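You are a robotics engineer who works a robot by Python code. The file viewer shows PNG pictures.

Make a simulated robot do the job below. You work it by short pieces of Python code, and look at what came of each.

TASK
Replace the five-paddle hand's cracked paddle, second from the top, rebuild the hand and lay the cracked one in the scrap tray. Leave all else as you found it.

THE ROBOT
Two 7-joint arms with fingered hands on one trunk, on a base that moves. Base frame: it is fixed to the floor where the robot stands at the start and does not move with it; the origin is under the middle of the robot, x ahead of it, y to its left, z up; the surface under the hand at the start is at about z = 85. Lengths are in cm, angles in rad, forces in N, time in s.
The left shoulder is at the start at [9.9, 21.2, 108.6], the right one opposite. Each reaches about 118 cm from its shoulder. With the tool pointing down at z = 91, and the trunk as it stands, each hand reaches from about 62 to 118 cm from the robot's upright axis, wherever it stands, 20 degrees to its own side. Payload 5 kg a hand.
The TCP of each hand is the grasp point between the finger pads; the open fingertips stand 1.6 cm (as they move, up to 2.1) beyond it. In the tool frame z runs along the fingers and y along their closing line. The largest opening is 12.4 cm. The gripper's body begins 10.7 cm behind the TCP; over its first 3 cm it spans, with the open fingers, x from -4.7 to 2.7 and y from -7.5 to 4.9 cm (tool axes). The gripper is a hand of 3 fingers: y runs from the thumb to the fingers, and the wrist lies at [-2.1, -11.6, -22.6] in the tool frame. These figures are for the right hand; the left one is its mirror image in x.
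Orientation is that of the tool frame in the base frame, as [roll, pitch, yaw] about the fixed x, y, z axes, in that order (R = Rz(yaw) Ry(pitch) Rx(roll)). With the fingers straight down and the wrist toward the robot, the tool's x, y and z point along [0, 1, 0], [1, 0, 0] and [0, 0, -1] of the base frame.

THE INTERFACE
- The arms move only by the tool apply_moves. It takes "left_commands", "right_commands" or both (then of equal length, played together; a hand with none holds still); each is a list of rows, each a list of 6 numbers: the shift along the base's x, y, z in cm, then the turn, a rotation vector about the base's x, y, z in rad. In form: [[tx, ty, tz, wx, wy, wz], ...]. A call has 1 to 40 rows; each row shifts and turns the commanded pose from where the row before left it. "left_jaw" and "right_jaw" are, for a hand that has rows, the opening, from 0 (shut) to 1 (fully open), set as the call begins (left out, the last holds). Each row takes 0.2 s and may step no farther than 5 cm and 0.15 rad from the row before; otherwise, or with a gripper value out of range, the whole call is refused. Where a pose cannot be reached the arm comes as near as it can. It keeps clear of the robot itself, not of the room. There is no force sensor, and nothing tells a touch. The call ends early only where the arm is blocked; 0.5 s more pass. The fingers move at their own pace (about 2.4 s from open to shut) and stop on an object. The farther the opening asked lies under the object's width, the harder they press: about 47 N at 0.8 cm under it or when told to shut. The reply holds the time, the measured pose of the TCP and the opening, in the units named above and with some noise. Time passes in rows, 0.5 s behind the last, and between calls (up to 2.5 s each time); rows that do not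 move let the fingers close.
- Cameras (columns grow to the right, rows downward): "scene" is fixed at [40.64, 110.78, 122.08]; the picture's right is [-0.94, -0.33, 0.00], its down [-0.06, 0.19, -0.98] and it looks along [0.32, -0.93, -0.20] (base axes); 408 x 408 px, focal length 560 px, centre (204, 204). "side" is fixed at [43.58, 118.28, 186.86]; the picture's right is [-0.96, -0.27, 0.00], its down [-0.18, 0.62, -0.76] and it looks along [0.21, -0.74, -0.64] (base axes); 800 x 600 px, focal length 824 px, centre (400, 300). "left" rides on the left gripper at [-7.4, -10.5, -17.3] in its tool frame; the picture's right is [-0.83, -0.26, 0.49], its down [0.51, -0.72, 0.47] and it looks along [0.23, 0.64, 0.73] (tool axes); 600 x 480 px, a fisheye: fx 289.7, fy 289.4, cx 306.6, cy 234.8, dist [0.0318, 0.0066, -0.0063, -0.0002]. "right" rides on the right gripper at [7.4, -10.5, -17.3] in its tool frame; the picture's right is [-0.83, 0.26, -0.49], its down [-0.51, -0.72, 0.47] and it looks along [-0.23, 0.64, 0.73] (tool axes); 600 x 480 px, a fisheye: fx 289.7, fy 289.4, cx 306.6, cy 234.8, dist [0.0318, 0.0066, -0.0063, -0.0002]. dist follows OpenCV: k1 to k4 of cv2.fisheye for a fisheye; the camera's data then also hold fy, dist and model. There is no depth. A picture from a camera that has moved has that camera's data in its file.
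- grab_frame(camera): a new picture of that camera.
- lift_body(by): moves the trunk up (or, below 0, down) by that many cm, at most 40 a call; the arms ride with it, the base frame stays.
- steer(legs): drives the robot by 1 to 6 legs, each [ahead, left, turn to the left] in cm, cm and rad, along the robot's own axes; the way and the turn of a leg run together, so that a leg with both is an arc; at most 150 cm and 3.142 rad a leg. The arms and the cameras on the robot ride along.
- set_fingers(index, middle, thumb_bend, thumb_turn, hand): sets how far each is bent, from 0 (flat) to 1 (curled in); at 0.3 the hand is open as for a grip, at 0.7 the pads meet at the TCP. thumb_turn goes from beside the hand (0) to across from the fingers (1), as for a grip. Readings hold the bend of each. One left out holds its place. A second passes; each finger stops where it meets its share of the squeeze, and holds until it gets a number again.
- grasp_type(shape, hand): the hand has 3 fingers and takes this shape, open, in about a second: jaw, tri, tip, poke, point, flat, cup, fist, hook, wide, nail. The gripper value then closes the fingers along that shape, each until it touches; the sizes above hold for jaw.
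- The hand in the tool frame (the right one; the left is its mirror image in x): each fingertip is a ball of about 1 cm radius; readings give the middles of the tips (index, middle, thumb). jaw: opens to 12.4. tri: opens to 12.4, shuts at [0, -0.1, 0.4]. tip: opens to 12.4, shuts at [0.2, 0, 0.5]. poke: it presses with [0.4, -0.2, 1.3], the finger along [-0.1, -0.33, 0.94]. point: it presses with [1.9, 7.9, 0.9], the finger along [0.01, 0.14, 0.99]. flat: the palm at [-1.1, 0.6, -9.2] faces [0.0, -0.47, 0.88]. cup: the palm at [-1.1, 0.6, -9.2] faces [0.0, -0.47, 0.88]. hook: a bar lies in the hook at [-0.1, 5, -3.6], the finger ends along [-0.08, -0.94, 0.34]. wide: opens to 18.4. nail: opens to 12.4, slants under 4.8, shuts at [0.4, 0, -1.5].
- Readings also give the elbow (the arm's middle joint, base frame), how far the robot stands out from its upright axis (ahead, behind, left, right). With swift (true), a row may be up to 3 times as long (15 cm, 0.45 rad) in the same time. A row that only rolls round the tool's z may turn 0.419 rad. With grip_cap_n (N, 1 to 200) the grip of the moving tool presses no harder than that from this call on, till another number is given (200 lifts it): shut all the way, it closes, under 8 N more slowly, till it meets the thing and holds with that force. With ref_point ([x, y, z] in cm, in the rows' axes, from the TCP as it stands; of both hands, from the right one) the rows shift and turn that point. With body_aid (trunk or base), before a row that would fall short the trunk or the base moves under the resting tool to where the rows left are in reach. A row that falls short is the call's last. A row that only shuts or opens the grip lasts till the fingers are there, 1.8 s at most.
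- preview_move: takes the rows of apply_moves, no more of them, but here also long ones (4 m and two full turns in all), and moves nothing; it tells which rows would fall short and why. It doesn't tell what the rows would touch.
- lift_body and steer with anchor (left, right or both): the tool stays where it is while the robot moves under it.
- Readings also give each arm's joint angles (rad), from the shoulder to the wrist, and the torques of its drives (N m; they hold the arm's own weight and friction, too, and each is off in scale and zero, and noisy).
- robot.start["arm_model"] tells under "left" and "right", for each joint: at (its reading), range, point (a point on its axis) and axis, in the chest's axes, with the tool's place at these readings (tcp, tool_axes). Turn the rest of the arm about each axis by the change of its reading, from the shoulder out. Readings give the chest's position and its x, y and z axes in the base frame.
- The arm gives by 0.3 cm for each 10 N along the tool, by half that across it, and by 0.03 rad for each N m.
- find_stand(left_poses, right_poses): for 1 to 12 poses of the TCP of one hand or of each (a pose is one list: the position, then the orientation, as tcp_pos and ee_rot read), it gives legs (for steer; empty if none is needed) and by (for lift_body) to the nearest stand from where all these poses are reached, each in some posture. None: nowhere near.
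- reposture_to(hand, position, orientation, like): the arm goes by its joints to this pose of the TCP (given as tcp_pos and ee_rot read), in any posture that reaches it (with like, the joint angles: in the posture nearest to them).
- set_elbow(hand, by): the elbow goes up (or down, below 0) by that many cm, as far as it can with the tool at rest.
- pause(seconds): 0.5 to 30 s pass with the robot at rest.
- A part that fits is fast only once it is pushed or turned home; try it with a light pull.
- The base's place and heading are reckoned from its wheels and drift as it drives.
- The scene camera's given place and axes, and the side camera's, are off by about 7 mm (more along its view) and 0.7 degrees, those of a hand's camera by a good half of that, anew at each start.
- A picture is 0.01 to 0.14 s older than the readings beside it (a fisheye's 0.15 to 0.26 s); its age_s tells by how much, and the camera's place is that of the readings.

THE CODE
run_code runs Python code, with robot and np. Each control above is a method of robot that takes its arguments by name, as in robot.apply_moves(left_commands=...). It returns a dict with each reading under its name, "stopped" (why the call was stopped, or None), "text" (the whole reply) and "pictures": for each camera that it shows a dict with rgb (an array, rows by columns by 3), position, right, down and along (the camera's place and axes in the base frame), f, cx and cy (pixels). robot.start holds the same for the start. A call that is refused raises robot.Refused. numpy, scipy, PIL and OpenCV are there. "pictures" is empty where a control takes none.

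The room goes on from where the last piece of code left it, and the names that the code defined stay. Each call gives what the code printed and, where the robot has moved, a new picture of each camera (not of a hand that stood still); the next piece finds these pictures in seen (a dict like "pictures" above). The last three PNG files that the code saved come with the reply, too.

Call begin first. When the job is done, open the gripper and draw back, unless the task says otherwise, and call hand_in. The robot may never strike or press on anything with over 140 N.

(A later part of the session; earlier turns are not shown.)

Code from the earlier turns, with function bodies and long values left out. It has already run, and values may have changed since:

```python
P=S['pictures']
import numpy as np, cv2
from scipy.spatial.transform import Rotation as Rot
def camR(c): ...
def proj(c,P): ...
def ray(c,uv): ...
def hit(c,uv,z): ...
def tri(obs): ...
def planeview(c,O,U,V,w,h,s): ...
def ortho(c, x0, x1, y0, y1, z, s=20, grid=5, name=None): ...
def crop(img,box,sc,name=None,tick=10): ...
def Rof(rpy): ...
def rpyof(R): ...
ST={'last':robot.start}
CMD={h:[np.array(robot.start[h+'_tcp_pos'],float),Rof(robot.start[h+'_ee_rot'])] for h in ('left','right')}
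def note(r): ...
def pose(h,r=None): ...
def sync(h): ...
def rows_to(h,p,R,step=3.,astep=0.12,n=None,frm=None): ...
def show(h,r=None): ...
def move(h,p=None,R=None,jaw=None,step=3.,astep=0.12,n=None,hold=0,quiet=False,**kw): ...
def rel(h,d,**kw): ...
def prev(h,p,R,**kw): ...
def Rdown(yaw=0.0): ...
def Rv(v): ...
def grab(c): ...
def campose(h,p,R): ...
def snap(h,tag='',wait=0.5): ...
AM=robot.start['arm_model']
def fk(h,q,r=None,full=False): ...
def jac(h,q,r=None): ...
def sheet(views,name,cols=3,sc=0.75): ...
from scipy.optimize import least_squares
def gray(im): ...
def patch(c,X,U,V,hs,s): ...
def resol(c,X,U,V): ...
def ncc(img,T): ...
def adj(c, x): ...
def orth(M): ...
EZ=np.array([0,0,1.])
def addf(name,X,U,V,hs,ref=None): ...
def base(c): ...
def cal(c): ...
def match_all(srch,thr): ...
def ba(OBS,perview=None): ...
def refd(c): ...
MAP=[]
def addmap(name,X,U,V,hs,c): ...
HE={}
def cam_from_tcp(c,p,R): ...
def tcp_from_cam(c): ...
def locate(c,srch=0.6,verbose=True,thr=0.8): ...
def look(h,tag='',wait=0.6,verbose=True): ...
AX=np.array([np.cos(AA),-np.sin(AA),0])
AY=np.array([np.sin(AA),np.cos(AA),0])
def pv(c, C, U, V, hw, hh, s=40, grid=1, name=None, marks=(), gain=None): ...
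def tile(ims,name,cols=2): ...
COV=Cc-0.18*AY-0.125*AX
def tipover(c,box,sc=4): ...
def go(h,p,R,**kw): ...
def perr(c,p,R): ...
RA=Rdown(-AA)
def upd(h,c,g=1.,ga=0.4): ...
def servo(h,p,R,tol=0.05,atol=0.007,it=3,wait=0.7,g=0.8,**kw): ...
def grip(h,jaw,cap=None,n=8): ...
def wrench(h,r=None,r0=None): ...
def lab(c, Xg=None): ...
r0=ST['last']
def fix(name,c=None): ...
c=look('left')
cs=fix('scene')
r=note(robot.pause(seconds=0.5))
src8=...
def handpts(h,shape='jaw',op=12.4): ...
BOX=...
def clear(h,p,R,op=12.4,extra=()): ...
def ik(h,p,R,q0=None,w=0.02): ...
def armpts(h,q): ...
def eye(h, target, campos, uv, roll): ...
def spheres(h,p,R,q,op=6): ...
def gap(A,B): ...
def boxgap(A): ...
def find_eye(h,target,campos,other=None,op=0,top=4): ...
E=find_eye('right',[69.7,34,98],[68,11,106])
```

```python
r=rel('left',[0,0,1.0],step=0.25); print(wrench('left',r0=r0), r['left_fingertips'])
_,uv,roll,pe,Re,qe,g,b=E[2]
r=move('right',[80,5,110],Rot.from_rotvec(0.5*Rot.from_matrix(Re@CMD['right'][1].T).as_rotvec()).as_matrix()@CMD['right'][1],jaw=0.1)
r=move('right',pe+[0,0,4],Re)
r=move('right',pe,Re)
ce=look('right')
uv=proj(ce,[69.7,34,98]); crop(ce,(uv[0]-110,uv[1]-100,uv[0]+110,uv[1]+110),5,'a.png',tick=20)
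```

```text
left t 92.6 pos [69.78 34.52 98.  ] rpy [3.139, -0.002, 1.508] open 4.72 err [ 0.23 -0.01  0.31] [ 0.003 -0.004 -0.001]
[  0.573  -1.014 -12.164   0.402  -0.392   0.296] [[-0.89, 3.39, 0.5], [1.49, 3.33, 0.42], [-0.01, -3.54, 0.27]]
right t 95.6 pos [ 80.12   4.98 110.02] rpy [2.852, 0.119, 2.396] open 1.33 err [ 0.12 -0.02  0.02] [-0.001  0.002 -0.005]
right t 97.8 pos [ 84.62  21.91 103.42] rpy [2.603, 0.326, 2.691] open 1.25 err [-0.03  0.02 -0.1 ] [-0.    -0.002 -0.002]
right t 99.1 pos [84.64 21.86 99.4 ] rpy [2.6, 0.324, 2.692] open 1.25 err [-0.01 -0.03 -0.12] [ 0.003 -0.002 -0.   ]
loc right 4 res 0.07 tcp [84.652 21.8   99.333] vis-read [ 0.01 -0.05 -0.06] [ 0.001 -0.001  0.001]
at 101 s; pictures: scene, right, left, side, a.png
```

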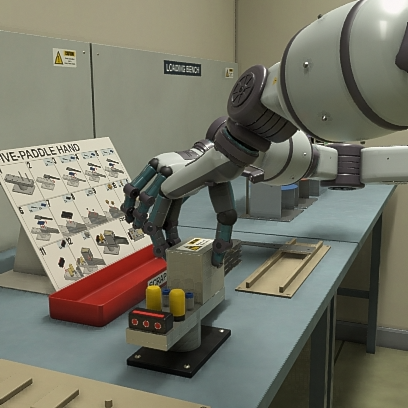

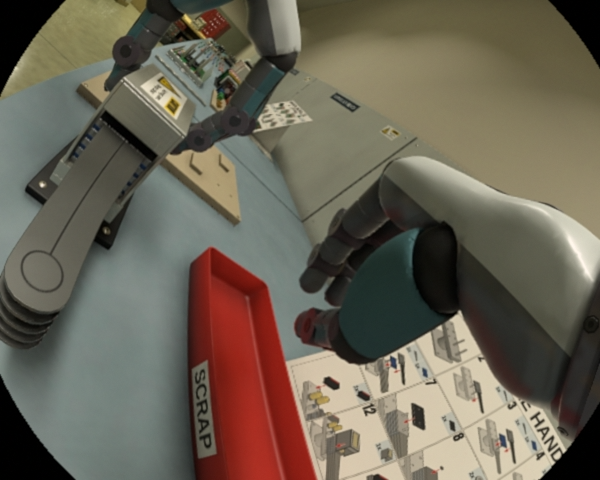

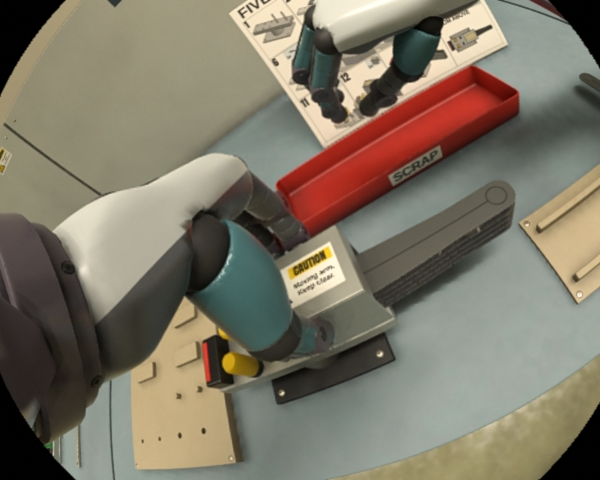

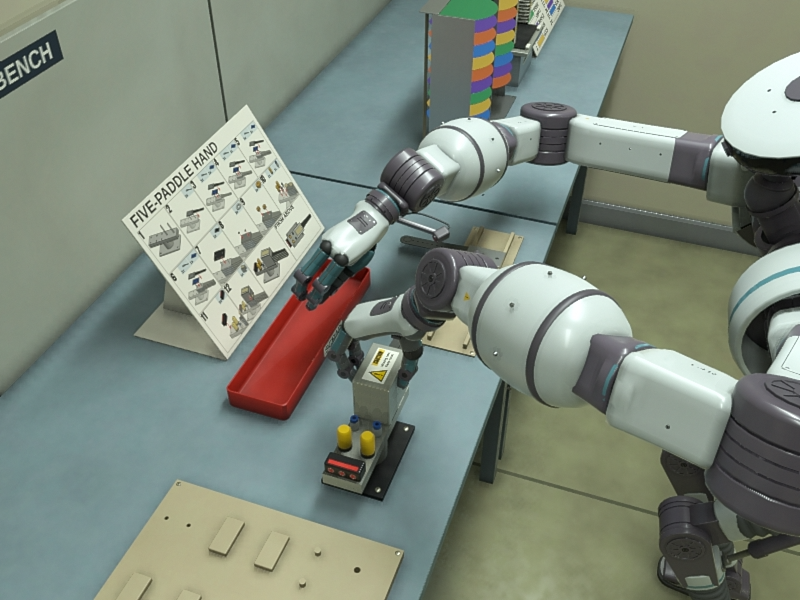

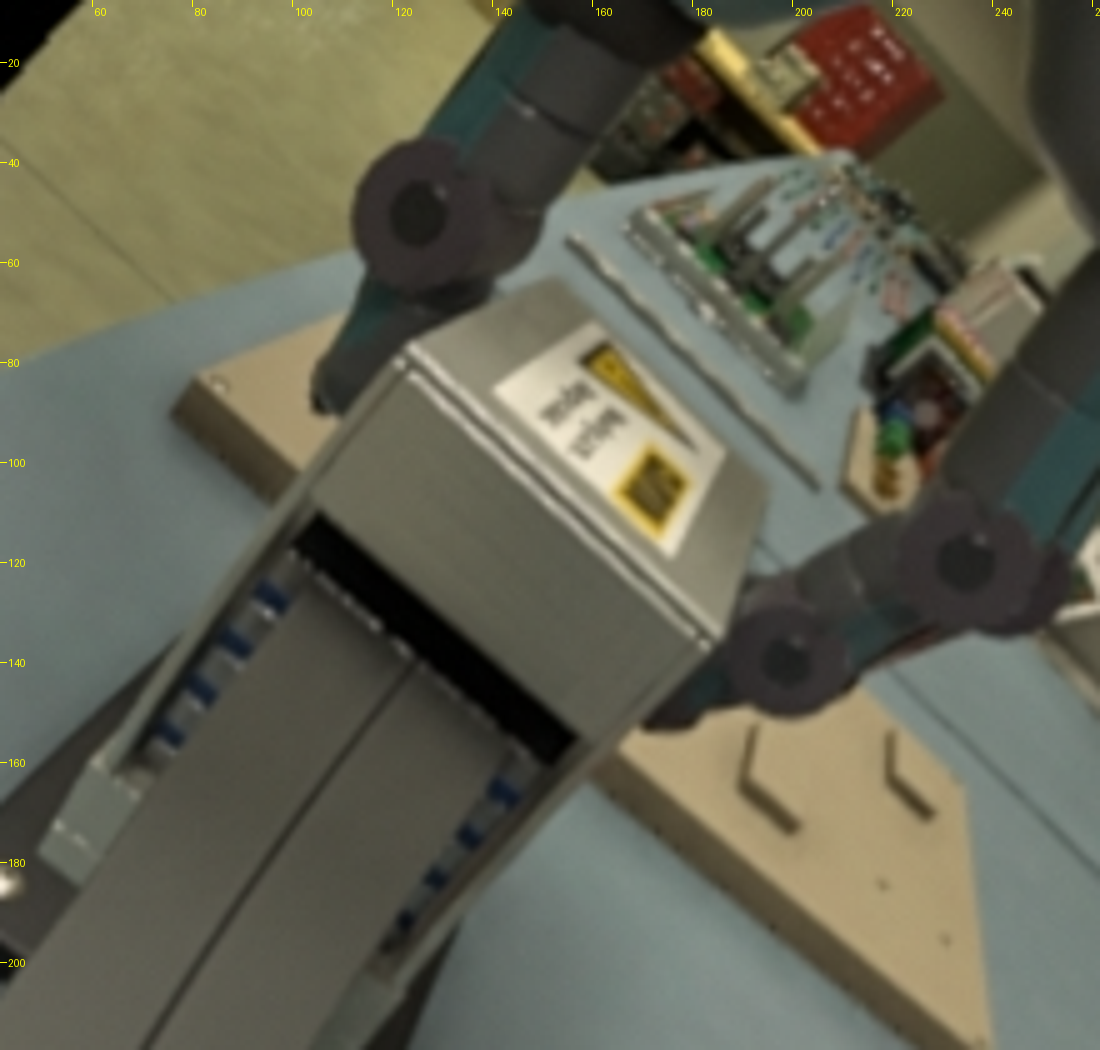

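```python
cl=look('left')
def tipsw(c): return c['vp']+c['tips']@c['vR'].T
T=tipsw(cl); print(T, ST['last']['left_opening'])
C0=np.array([COV[0],34.4,98.])
mk=[((t-C0)@AX,t[2]-98,1.0) for t in T]+[(-2.85,1.63),(2.85,1.63),(-2.85,-1),(2.85,-1)]
tile([pv(ce,C0,AX,EZ,8,6,70,1,marks=mk,gain=0.6)],'a.png',1)
for i in range(3):
    r=note(robot.pause(seconds=0.5)); print(r['left_opening'],r['left_fingertips'],r['left_tcp_pos'],wrench('left',r0=r0))
```

```text
loc left 8 res 0.09 tcp [69.795 34.47  98.096] vis-read [ 0.06 -0.15 -0.  ] [-0.001  0.    -0.001]
[[72.872 33.381 97.597]
 [73.138 35.808 97.598]
 [66.371 34.66  97.824]] 4.67
4.65 [[-0.89, 3.14, 0.5], [1.55, 3.25, 0.5], [-0.03, -3.43, 0.27]] [69.75, 34.62, 98.1] [  3.729  -1.321 -11.689   0.199   0.276  -0.013]
4.65 [[-0.89, 3.14, 0.5], [1.55, 3.25, 0.5], [-0.03, -3.43, 0.27]] [69.74, 34.62, 98.11] [ -0.386   0.77  -10.16    0.022   0.075   0.04 ]
4.65 [[-0.89, 3.14, 0.5], [1.55, 3.25, 0.5], [-0.03, -3.43, 0.27]] [69.74, 34.63, 98.08] [  0.882  -0.758 -12.996   0.108  -0.426   0.143]
at 107 s; pictures: scene, side, a.png
```

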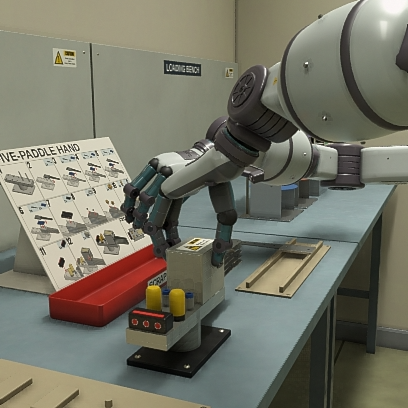

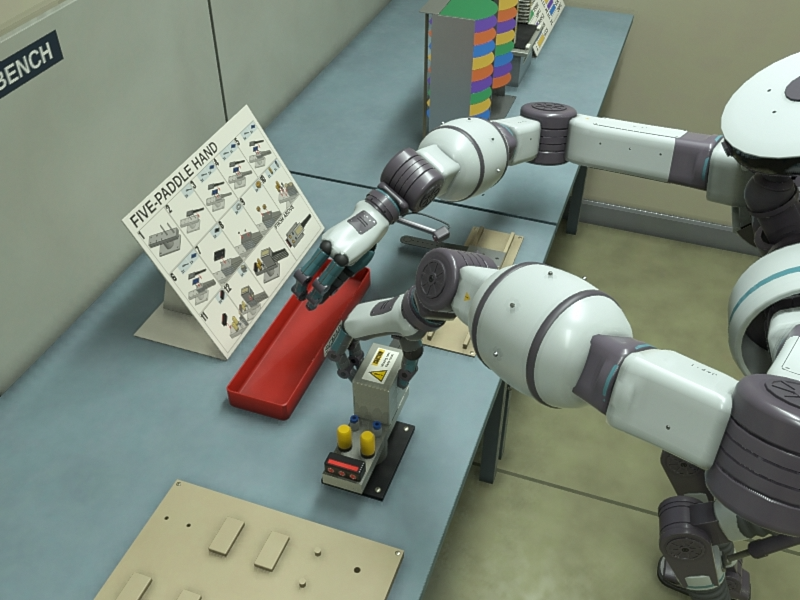

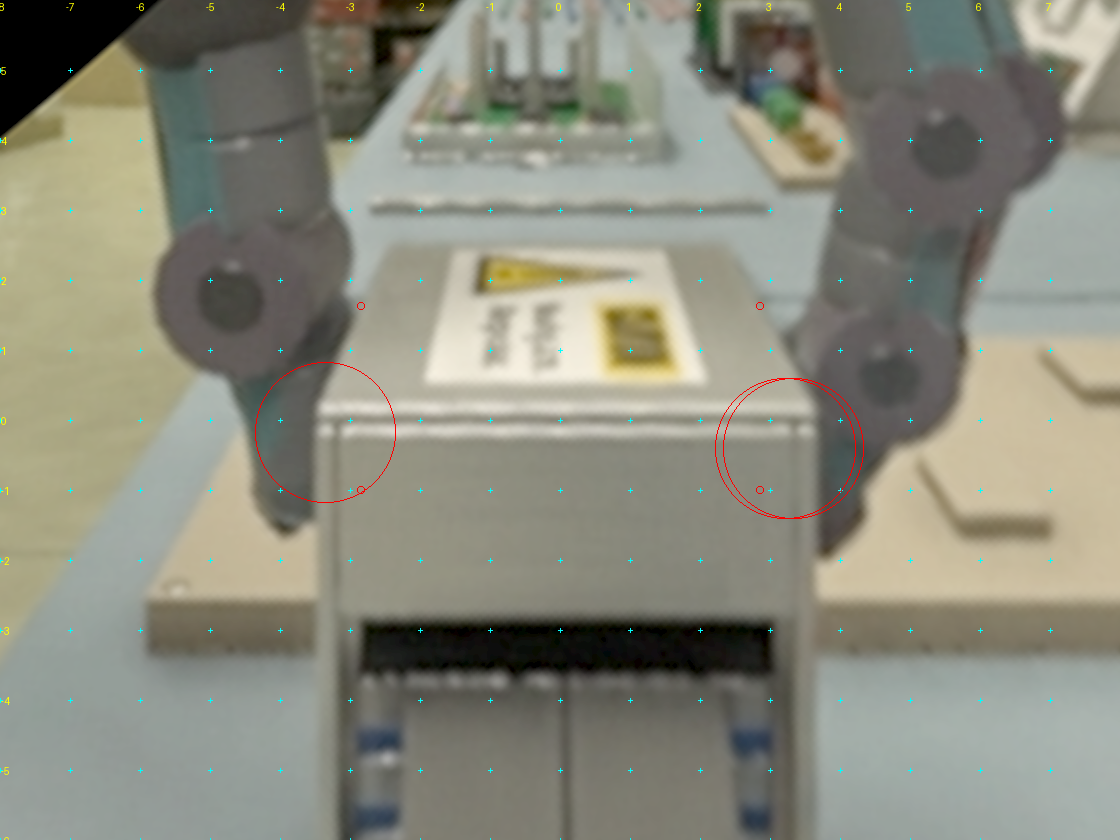

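```python
r=grip('left',0.56,None,5)
c=servo('left',[COV[0],COV[1]+0.1,99.1],RA,step=1.0,it=1)
r00=ST['last']
for j in (0.50,0.47,0.44,0.41,0.38):
    r=grip('left',j,4,4); print('   asked',round(j*12.4,2),wrench('left',r0=r00)[:3])
ce=look('right'); cl=look('left'); T=tipsw(cl)
mk=[((t-C0)@AX,t[2]-98,1.0) for t in T]+[(-2.85,1.63),(2.85,1.63)]
tile([pv(ce,C0,AX,EZ,8,5,60,1,marks=mk,gain=0.6)],'a.png',1)
```

```text
grip left open 6.64 tips [[-0.85, 4.49, 0.41], [1.59, 4.4, 0.34], [-0.03, -4.52, 0.36]] bend [0.48, 0.48, 0.51, 1.0] pos [69.73, 34.55, 97.65]
 servo left n 7 err [ 0.014 -0.025  0.014] [ 0.001 -0.    -0.   ] read-vis [-0.08  0.01  0.02]
grip left open 6.28 tips [[-0.9, 3.96, 0.39], [1.62, 4.13, 0.34], [0.02, -4.18, 0.33]] bend [0.5, 0.5, 0.5, 1.0] pos [69.65, 34.31, 99.12]
   asked 6.2 [-3.334  1.7    0.404]
grip left open 5.94 tips [[-0.87, 3.93, 0.51], [1.59, 3.9, 0.48], [-0.06, -4.0, 0.31]] bend [0.51, 0.51, 0.5, 1.0] pos [69.65, 34.31, 99.12]
   asked 5.83 [0.078 0.206 0.046]
grip left open 5.47 tips [[-0.93, 3.69, 0.45], [1.6, 3.81, 0.55], [-0.06, -3.78, 0.4]] bend [0.52, 0.52, 0.53, 1.0] pos [69.64, 34.31, 99.15]
   asked 5.46 [-1.895  0.672  0.141]
grip left open 5.48 tips [[-0.95, 3.68, 0.36], [1.63, 3.72, 0.45], [-0.02, -3.81, 0.32]] bend [0.53, 0.52, 0.52, 1.0] pos [69.64, 34.31, 99.1]
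   asked 5.08 [-0.779  0.361  0.787]
grip left open 5.48 tips [[-0.95, 3.68, 0.36], [1.63, 3.72, 0.45], [-0.02, -3.81, 0.32]] bend [0.53, 0.52, 0.52, 1.0] pos [69.65, 34.31, 99.1]
   asked 4.71 [-3.123  0.748  0.715]
loc right 4 res 0.09 tcp [84.691 21.869 99.248] vis-read [ 0.   -0.08 -0.01] [-0.    -0.001  0.001]
loc left 7 res 0.04 tcp [69.734 34.306 99.107] vis-read [ 0.08 -0.    0.01] [-0.    -0.    -0.001]
at 120 s; pictures: scene, left, side, a.png
```

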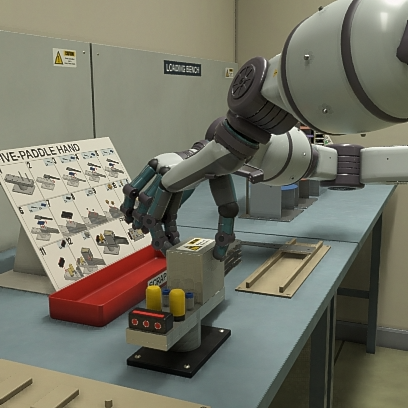

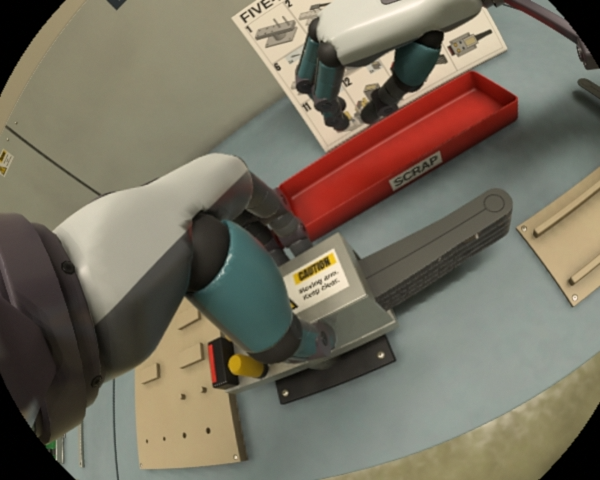

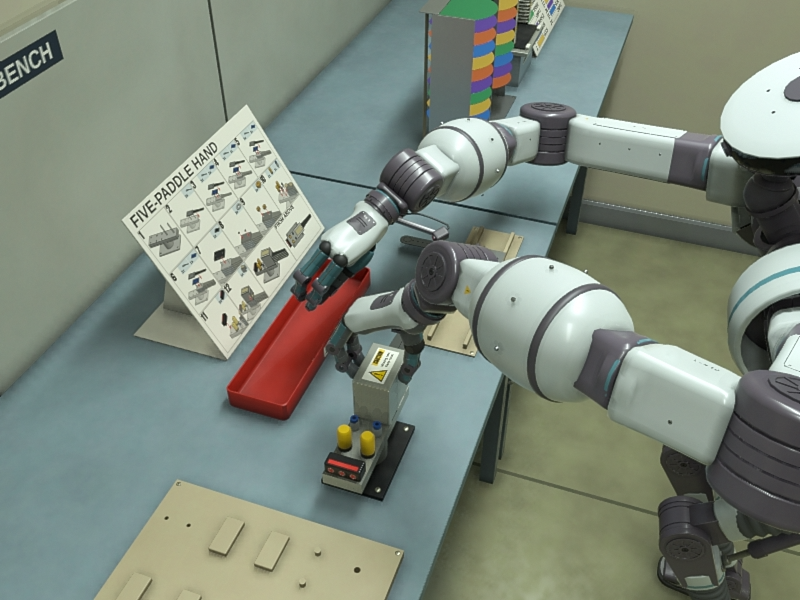

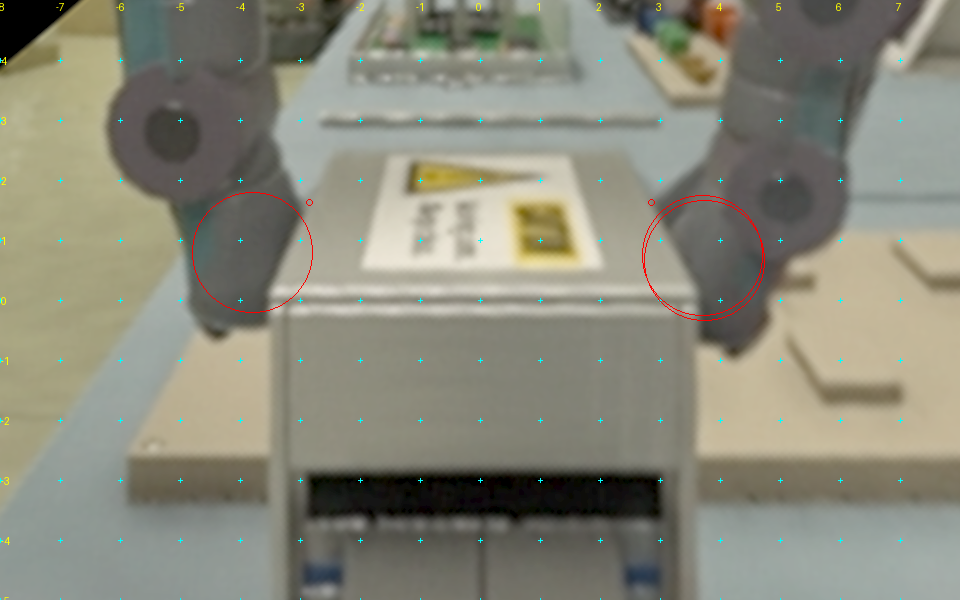

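```python
r=grip('left',0.38,8,5)
c=look('left'); COVGRIP=(c['vp'].copy(),c['vR'].copy()); cCovGrip=c; lab(c)
for k in range(4):
    r=rel('left',[0,0,0.3],quiet=True); c=look('left',wait=0.5); lab(c); print('  open',ST['last']['left_opening'],'F',wrench('left',r0=r00)[:3])
ce=look('right'); cs=fix('scene')
tile([pv(ce,C0-[0,0,1],AX,EZ,6,7,50,1,gain=0.6),crop(cs,(130,200,260,340),5)],'a.png',2)
```

```text
grip left open 5.4 tips [[-0.92, 3.59, 0.54], [1.63, 3.72, 0.45], [-0.02, -3.81, 0.32]] bend [0.53, 0.53, 0.53, 1.0] pos [69.65, 34.31, 99.12]
loc left 7 res 0.05 tcp [69.759 34.31  99.097] vis-read [ 0.11 -0.   -0.02] [-0.001 -0.001 -0.   ]
label 0.93 0.035 0.024
loc left 7 res 0.07 tcp [69.773 34.327 99.152] vis-read [ 0.06 -0.1   0.  ] [-0.001 -0.    -0.   ]
label 0.94 -0.021 -0.005
  open 5.31 F [-1.234  1.757  5.887]
loc left 8 res 0.07 tcp [69.783 34.327 99.46 ] vis-read [ 0.04 -0.06  0.06] [-0.001  0.    -0.001]
label 0.93 -0.232 -0.112
  open 5.3 F [-0.461  0.423  6.527]
loc left 8 res 0.06 tcp [69.792 34.353 99.754] vis-read [0.12 0.   0.03] [-0.001 -0.001 -0.001]
label 0.91 -0.428 -0.209
  open 5.33 F [0.56  0.191 6.432]
loc left 9 res 0.07 tcp [ 69.795  34.374 100.125] vis-read [-0.02 -0.09  0.1 ] [-0.001  0.    -0.001]
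label 0.86 -0.655 -0.327
  open 5.31 F [ 3.055 -1.122  4.425]
loc right 4 res 0.10 tcp [84.712 21.88  99.228] vis-read [-0.05 -0.1   0.02] [-0.    -0.     0.002]
at 126 s; pictures: scene, left, side, a.png
```

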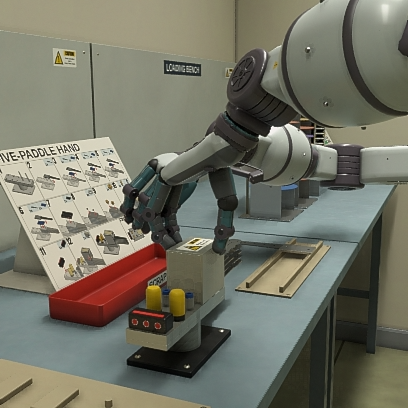

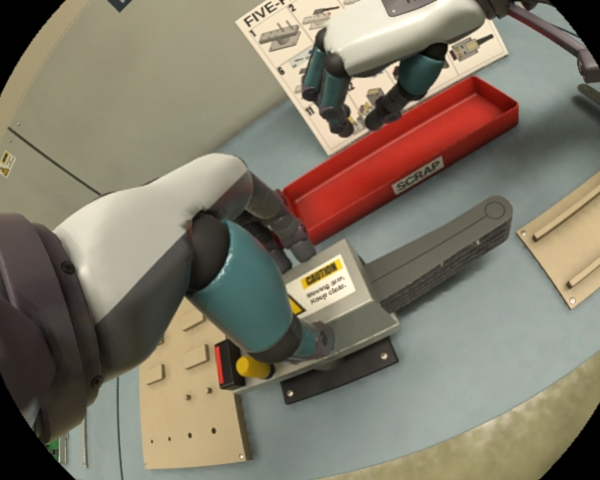

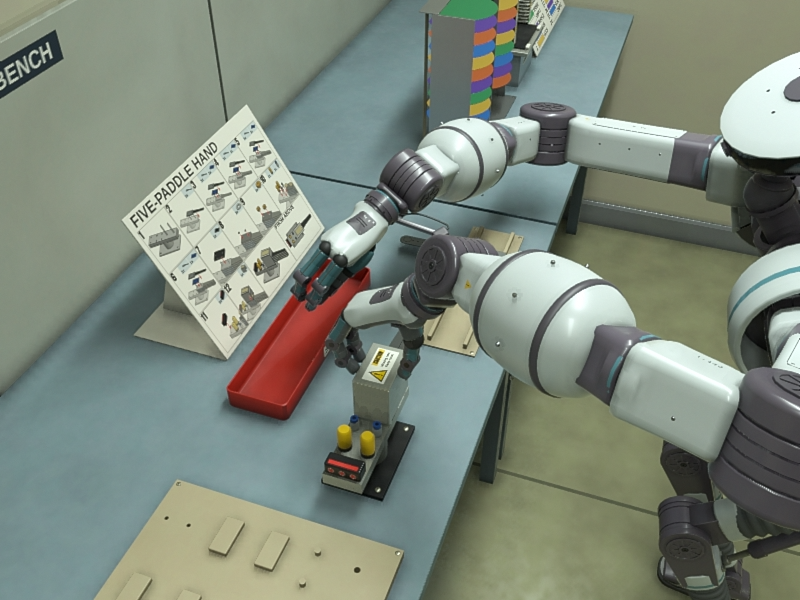

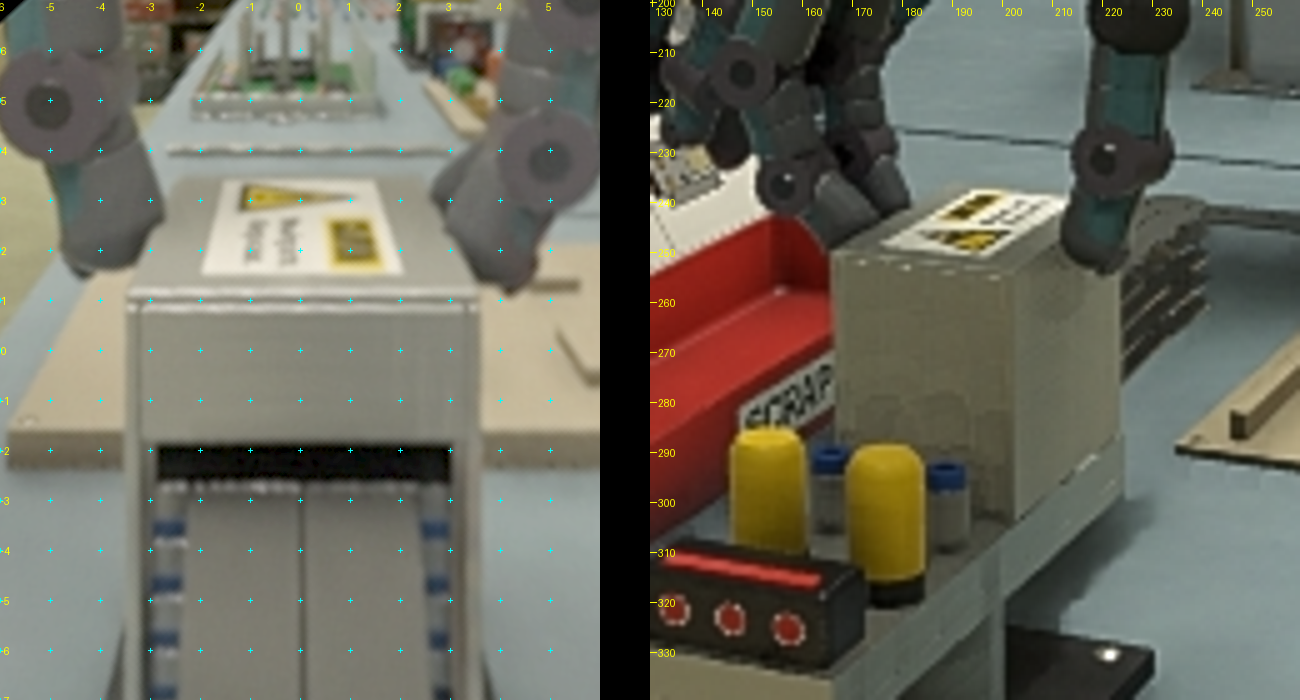

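```python
r=grip('left',0.52,None,4)
c=servo('left',[COV[0],COV[1]+0.4,98.5],RA,step=1.0,it=1)
r00=ST['last']
for j,cap in ((0.47,4),(0.43,4),(0.38,8),(0.36,12),(0.34,18),(0.34,25)):
    r=grip('left',j,cap,4); print('   cap',cap,wrench('left',r0=r00)[:3])
    if r['left_opening']<5.15: break
c=look('left'); COVGRIP=(c['vp'].copy(),c['vR'].copy()); cCovGrip=c; lab(c)
if r['left_opening']>=5.15:
  for k in range(4):
    r=rel('left',[0,0,0.25],quiet=True); c=look('left',wait=0.5); lab(c); print('  open',ST['last']['left_opening'],'F',wrench('left',r0=r00)[:3])
ce=look('right'); cs=fix('scene')
tile([pv(ce,C0-[0,0,1],AX,EZ,6,7,50,1,gain=0.6),crop(cs,(130,200,260,340),5)],'a.png',2)
```

```text
grip left open 6.44 tips [[-0.9, 4.21, 0.52], [1.65, 4.2, 0.58], [-0.08, -4.43, 0.45]] bend [0.49, 0.49, 0.49, 1.0] pos [69.81, 34.45, 100.21]
 servo left n 8 err [ 0.093 -0.021  0.019] [ 0.     0.002 -0.   ] read-vis [-0.07  0.03  0.02]
 servo left n 8 err [-0.011 -0.052  0.019] [ 0.     0.001 -0.001] read-vis [-0.13  0.01 -0.06]
grip left open 5.82 tips [[-0.89, 3.9, 0.56], [1.62, 3.96, 0.46], [0.08, -4.08, 0.45]] bend [0.51, 0.51, 0.51, 1.0] pos [69.58, 34.58, 98.46]
   cap 4 [ 0.476  0.509 -0.546]
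grip left open 5.5 tips [[-0.94, 3.73, 0.5], [1.63, 3.66, 0.49], [0.01, -3.86, 0.34]] bend [0.52, 0.52, 0.52, 1.0] pos [69.59, 34.58, 98.42]
   cap 4 [-3.593  1.956  0.188]
grip left open 5.49 tips [[-0.94, 3.73, 0.5], [1.63, 3.66, 0.49], [0.05, -3.7, 0.32]] bend [0.53, 0.52, 0.52, 1.0] pos [69.6, 34.58, 98.41]
   cap 8 [ 0.972 -0.911  0.457]
grip left open 5.42 tips [[-0.88, 3.61, 0.46], [1.63, 3.66, 0.49], [0.05, -3.7, 0.32]] bend [0.53, 0.53, 0.52, 1.0] pos [69.6, 34.59, 98.41]
   cap 12 [-2.021  1.404  0.569]
grip left open 5.26 tips [[-0.88, 3.61, 0.46], [1.63, 3.71, 0.4], [0.05, -3.7, 0.32]] bend [0.53, 0.53, 0.53, 1.0] pos [69.59, 34.59, 98.41]
   cap 18 [0.002 1.309 0.531]
grip left open 5.07 tips [[-0.93, 3.48, 0.51], [1.54, 3.63, 0.43], [0.12, -3.66, 0.36]] bend [0.53, 0.53, 0.55, 1.0] pos [69.61, 34.59, 98.43]
   cap 25 [ 0.55  -1.615 -0.   ]
loc left 8 res 0.06 tcp [69.74  34.578 98.488] vis-read [ 0.13 -0.01  0.06] [-0.    -0.    -0.001]
label 0.94 0.02 0.024
loc right 4 res 0.10 tcp [84.711 21.869 99.234] vis-read [-0.05 -0.1   0.01] [-0.    -0.001  0.002]
at 138 s; pictures: scene, left, side, a.png
```

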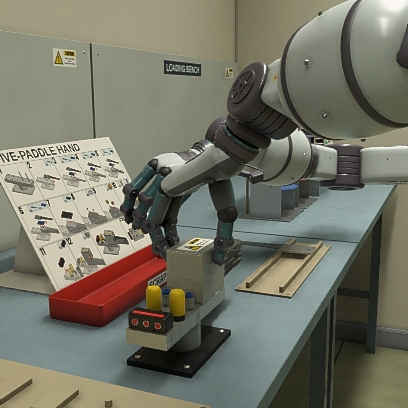

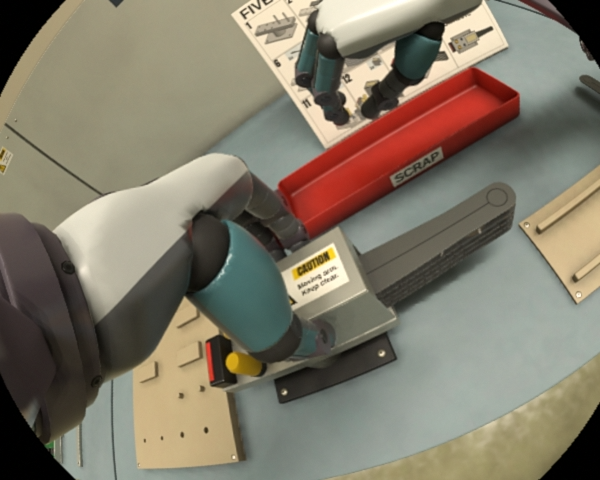

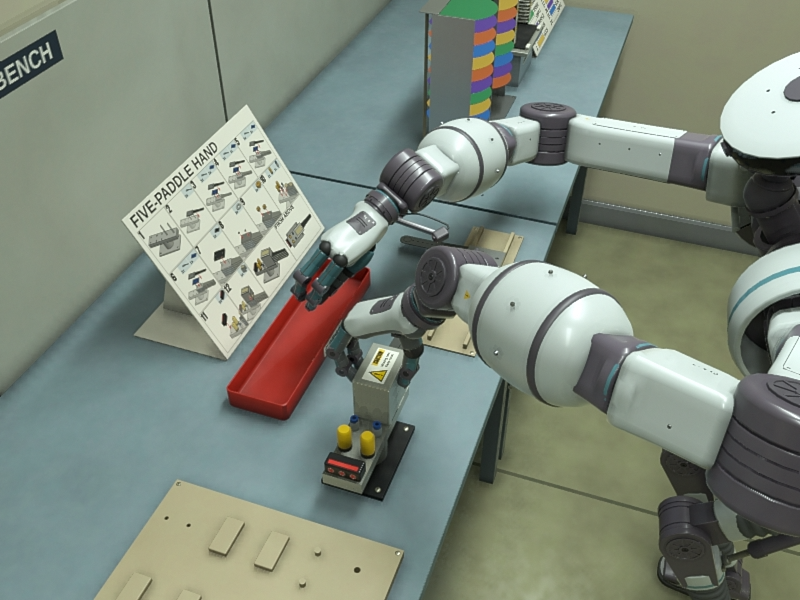

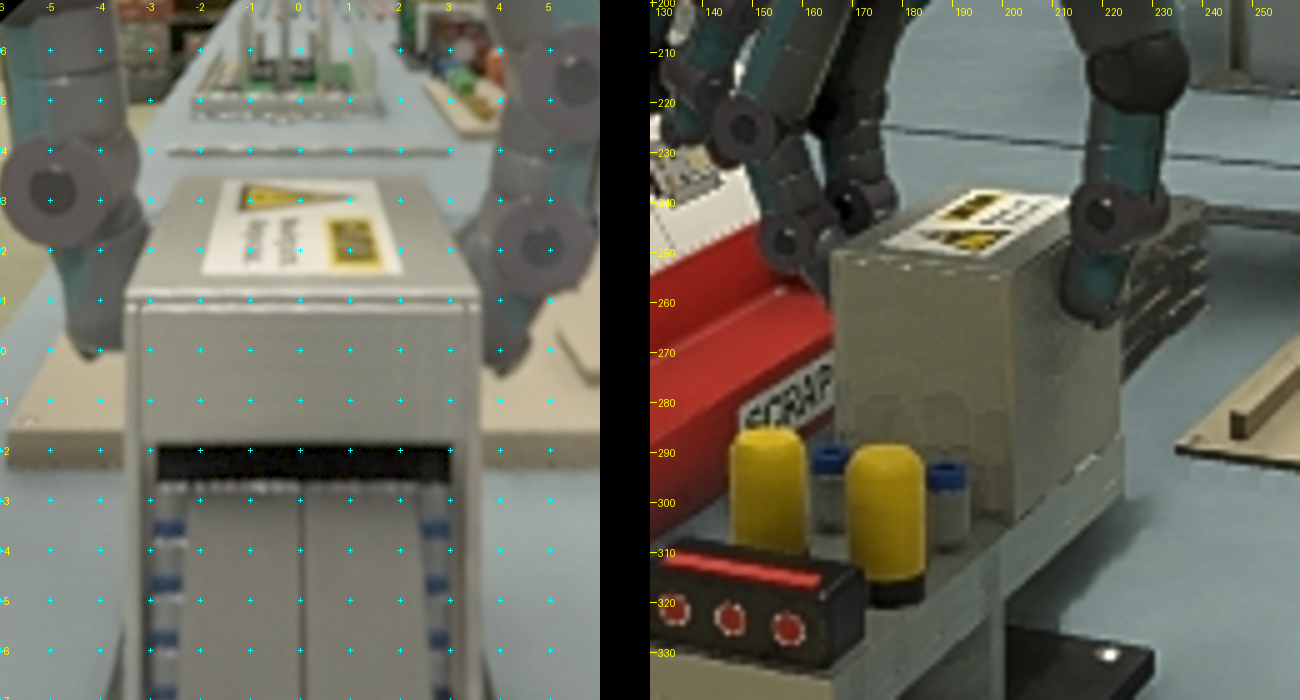

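```python
for k in range(5):
    r=rel('left',[0,0,0.25],quiet=True); c=look('left',wait=0.5); lab(c); print('  open',ST['last']['left_opening'],'F',wrench('left',r0=r00)[:3])
ce=look('right'); cs=fix('scene')
tile([pv(ce,C0-[0,0,1],AX,EZ,6,7,50,1,gain=0.6),crop(cs,(130,200,260,340),5)],'a.png',2)
```

```text
loc left 8 res 0.07 tcp [69.741 34.605 98.518] vis-read [ 0.13 -0.    0.07] [-0.001 -0.001 -0.002]
label 0.95 0.012 -0.002
  open 5.03 F [-1.667  1.113  3.713]
loc left 7 res 0.05 tcp [69.772 34.609 98.971] vis-read [ 0.11 -0.03  0.03] [-0.    -0.    -0.001]
label 0.93 0.031 0.034
  open 4.84 F [ 0.873 -0.889 -0.455]
loc left 7 res 0.05 tcp [69.773 34.658 99.201] vis-read [ 0.02 -0.01 -0.01] [-0.     0.    -0.001]
label 0.93 0.03 0.039
  open 4.84 F [-0.294  0.42   0.064]
loc left 7 res 0.05 tcp [69.759 34.665 99.431] vis-read [ 0.19 -0.03  0.05] [-0.    -0.001 -0.001]
label 0.94 0.045 0.043
  open 4.84 F [ 1.7   -1.029  1.26 ]
loc left 7 res 0.06 tcp [69.773 34.667 99.722] vis-read [ 0.07 -0.   -0.03] [-0.001 -0.    -0.002]
label 0.94 0.044 0.043
  open 4.84 F [ 1.776 -0.944  0.743]
loc right 4 res 0.10 tcp [84.695 21.865 99.244] vis-read [ 0.07 -0.02 -0.08] [ 0.    -0.001  0.002]
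at 144 s; pictures: scene, left, side, a.png
```

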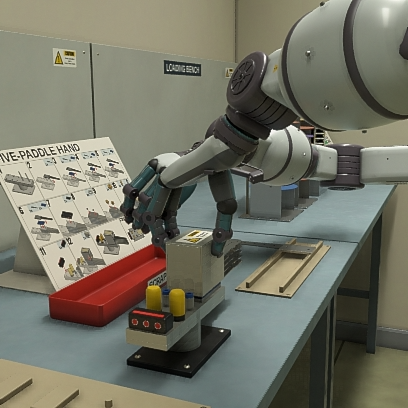

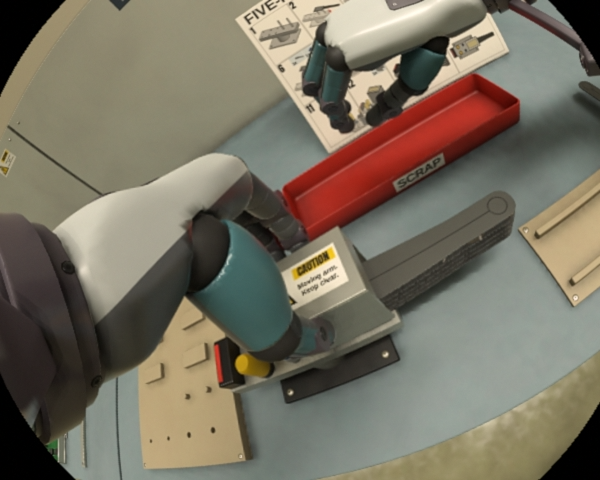

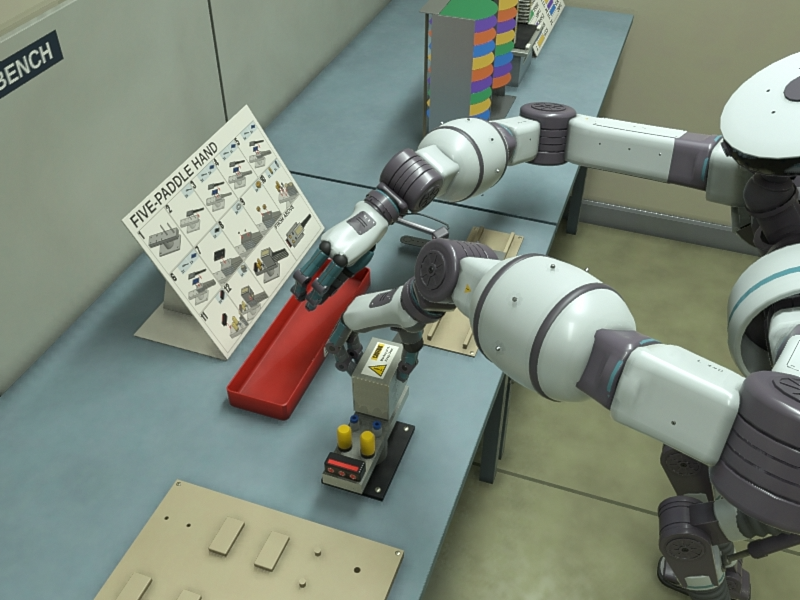

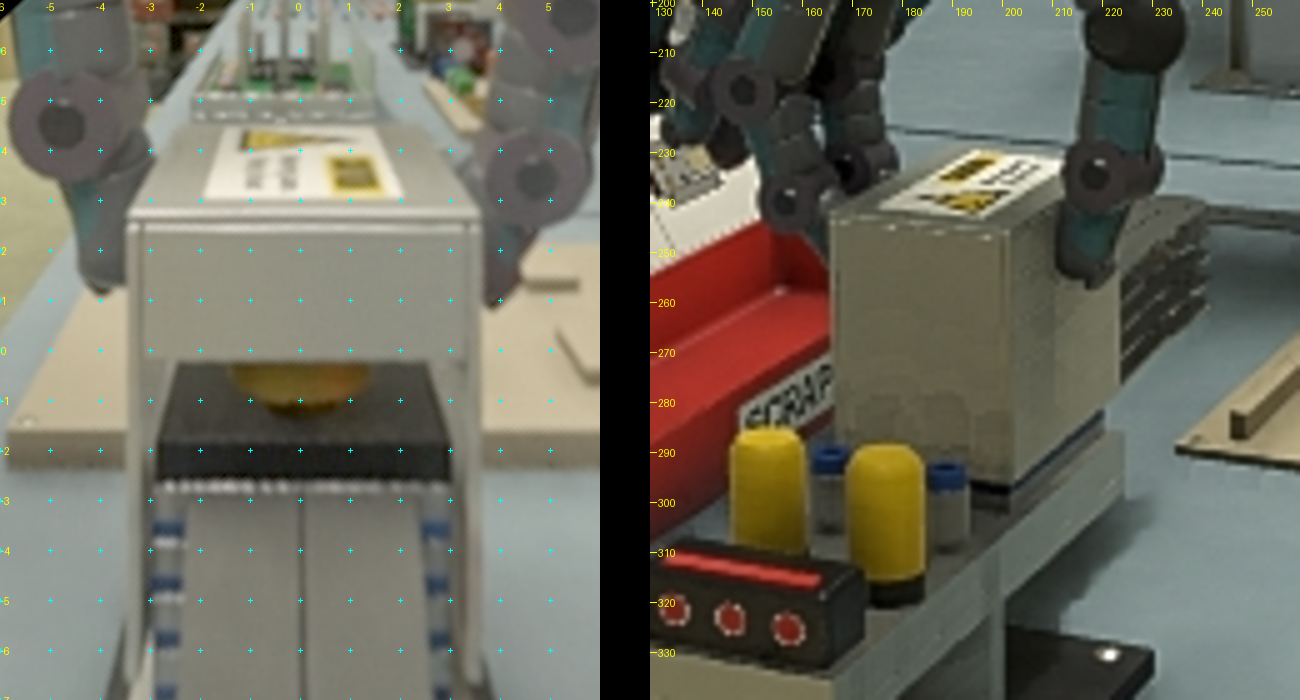

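```python
r=grip('left',0.34,12,3)
r=rel('left',[0,0,8.0],step=0.8)
c=look('left'); lab(c)
PCOV=np.array([87,45,91.5])
r=go('left',[PCOV[0],PCOV[1],107.5],RA,step=2)
c=servo('left',PCOV+[0,0,0.8],RA,step=1.5,it=1); lab(c)
r00=ST['last']
for k in range(5):
    r=rel('left',[0,0,-0.2],quiet=True); c=look('left',wait=0.5); F=wrench('left',r0=r00)[:3]; print('  F',F, 'z',c['vp'][2])
    if F[2]<-3: break
lab(c)
```

```text
grip left open 4.88 tips [[-0.85, 3.44, 0.48], [1.63, 3.5, 0.49], [-0.14, -3.51, 0.38]] bend [0.54, 0.54, 0.55, 1.0] pos [69.7, 34.67, 99.75]
left t 147.5 pos [ 69.65  34.73 107.74] rpy [-3.14, -0.002, 1.507] open 4.6 err [ 0.22  0.08 -0.08] [ 0.004  0.001 -0.002]
loc left 14 res 0.07 tcp [ 69.682  34.683 107.723] vis-read [ 0.   -0.07 -0.03] [-0.001 -0.002 -0.002]
label 0.93 -0.035 0.028
left t 150.8 pos [ 86.96  45.05 107.45] rpy [-3.139, 0.001, 1.505] open 4.6 err [ 0.25  0.03 -0.12] [ 0.001  0.003 -0.004]
 servo left n 3 err [-0.007 -0.025  0.056] [ 0.002  0.002 -0.   ] read-vis [-0.07  0.02 -0.03]
 servo left n 3 err [-0.001 -0.017  0.023] [ 0.002  0.002 -0.001] read-vis [-0.07  0.03 -0.04]
label 0.94 -0.075 0.051
loc left 3 res 0.06 tcp [87.017 44.979 92.114] vis-read [ 0.06 -0.01  0.11] [ 0.    -0.001 -0.002]
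  F [-0.514  0.657  0.548] z 92.11397714861077
loc left 3 res 0.04 tcp [87.042 44.991 91.899] vis-read [ 0.02 -0.09  0.03] [-0.    -0.    -0.002]
  F [-0.853  0.752  0.486] z 91.89903497523525
loc left 3 res 0.05 tcp [87.052 44.973 91.704] vis-read [ 0.04 -0.03  0.05] [ 0.    -0.    -0.002]
  F [-2.14   0.466  1.083] z 91.70376146545821
loc left 3 res 0.04 tcp [87.009 44.973 91.635] vis-read [-0.   -0.07  0.04] [ 0.    -0.    -0.003]
  F [-2.563 -0.271 -1.812] z 91.63494616855891
loc left 3 res 0.03 tcp [86.991 44.963 91.612] vis-read [ 0.   -0.07  0.07] [-0.001 -0.001 -0.002]
  F [-1.872  0.456 -4.686] z 91.61154396482955
label 0.93 -0.084 0.031
at 161 s; pictures: scene, left, side
```

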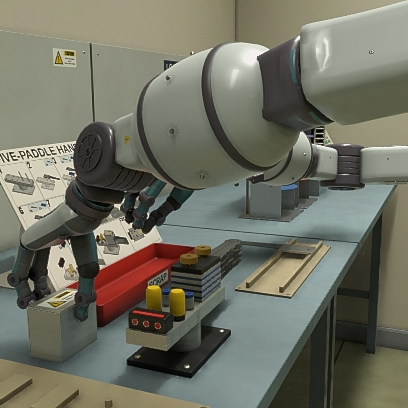

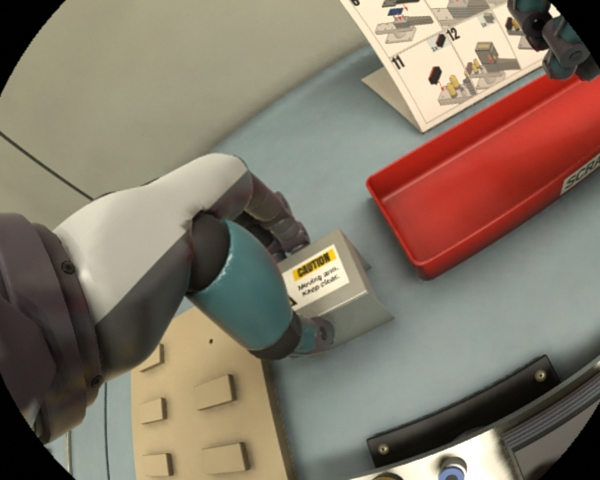

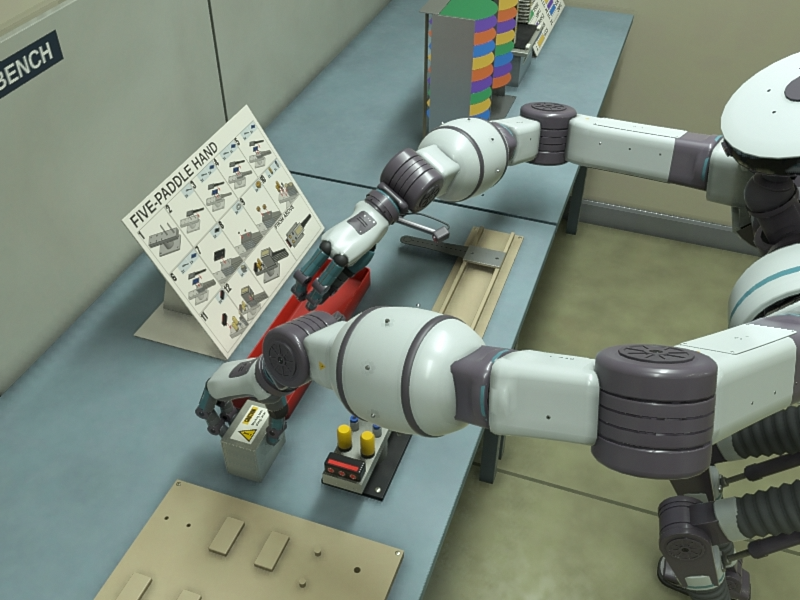

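```python
r=rel('left',[0,0,0.12],quiet=True)
for j in (0.43,0.5,0.7): r=grip('left',j,None,4)
r=rel('left',[0,0,8],step=1.5)
c=look('left','coverpark'); cCovPark=c
r=go('left',[80,44,108],RA,step=3)
r=go('left',[76,44,104],RA,step=3)
cl1=look('left'); ce=look('right')
C1=np.array([COV[0],COV[1],97.0])
tile([pv(cl1,C1,-AY,AX,6,4.5,55),pv(ce,C1,AX,EZ,5,4.5,55,1,gain=0.7)],'a.png')
uv=proj(ce,C1); crop(ce,(uv[0]-80,uv[1]-70,uv[0]+80,uv[1]+90),6,'b.png',tick=20)
```

```text
grip left open 5.33 tips [[-0.75, 3.78, 0.55], [1.64, 3.62, 0.53], [-0.05, -3.82, 0.35]] bend [0.52, 0.52, 0.53, 1.0] pos [86.96, 44.9, 91.31]
grip left open 6.24 tips [[-0.8, 4.06, 0.5], [1.55, 4.12, 0.44], [0.02, -4.13, 0.36]] bend [0.5, 0.5, 0.5, 1.0] pos [86.96, 44.9, 91.31]
grip left open 8.76 tips [[-0.85, 5.28, 0.51], [1.57, 5.31, 0.54], [-0.03, -5.39, 0.46]] bend [0.42, 0.42, 0.42, 0.99] pos [86.96, 44.9, 91.31]
left t 167.1 pos [86.96 44.98 99.38] rpy [-3.14, -0.003, 1.507] open 8.77 err [ 0.24 -0.06 -0.07] [ 0.005  0.002 -0.002]
loc left 4 res 0.08 tcp [86.956 44.96  99.439] vis-read [-0.02 -0.02  0.08] [-0.002 -0.001 -0.001]
left t 169.7 pos [ 79.98  43.92 108.01] rpy [-3.14, -0.003, 1.507] open 8.77 err [ 0.26 -0.12 -0.02] [ 0.005  0.002 -0.002]
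left t 171.2 pos [ 76.04  44.06 103.91] rpy [-3.14, -0.003, 1.507] open 8.77 err [ 0.32  0.02 -0.12] [ 0.005  0.002 -0.002]
loc left 8 res 0.07 tcp [ 76.002  44.053 103.904] vis-read [-0.03 -0.01 -0.03] [-0.002 -0.001 -0.   ]
loc right 4 res 0.09 tcp [84.697 21.852 99.262] vis-read [-0.04 -0.05 -0.02] [ 0.    -0.     0.002]
at 172 s; pictures: scene, left, side, a.png, b.png
```

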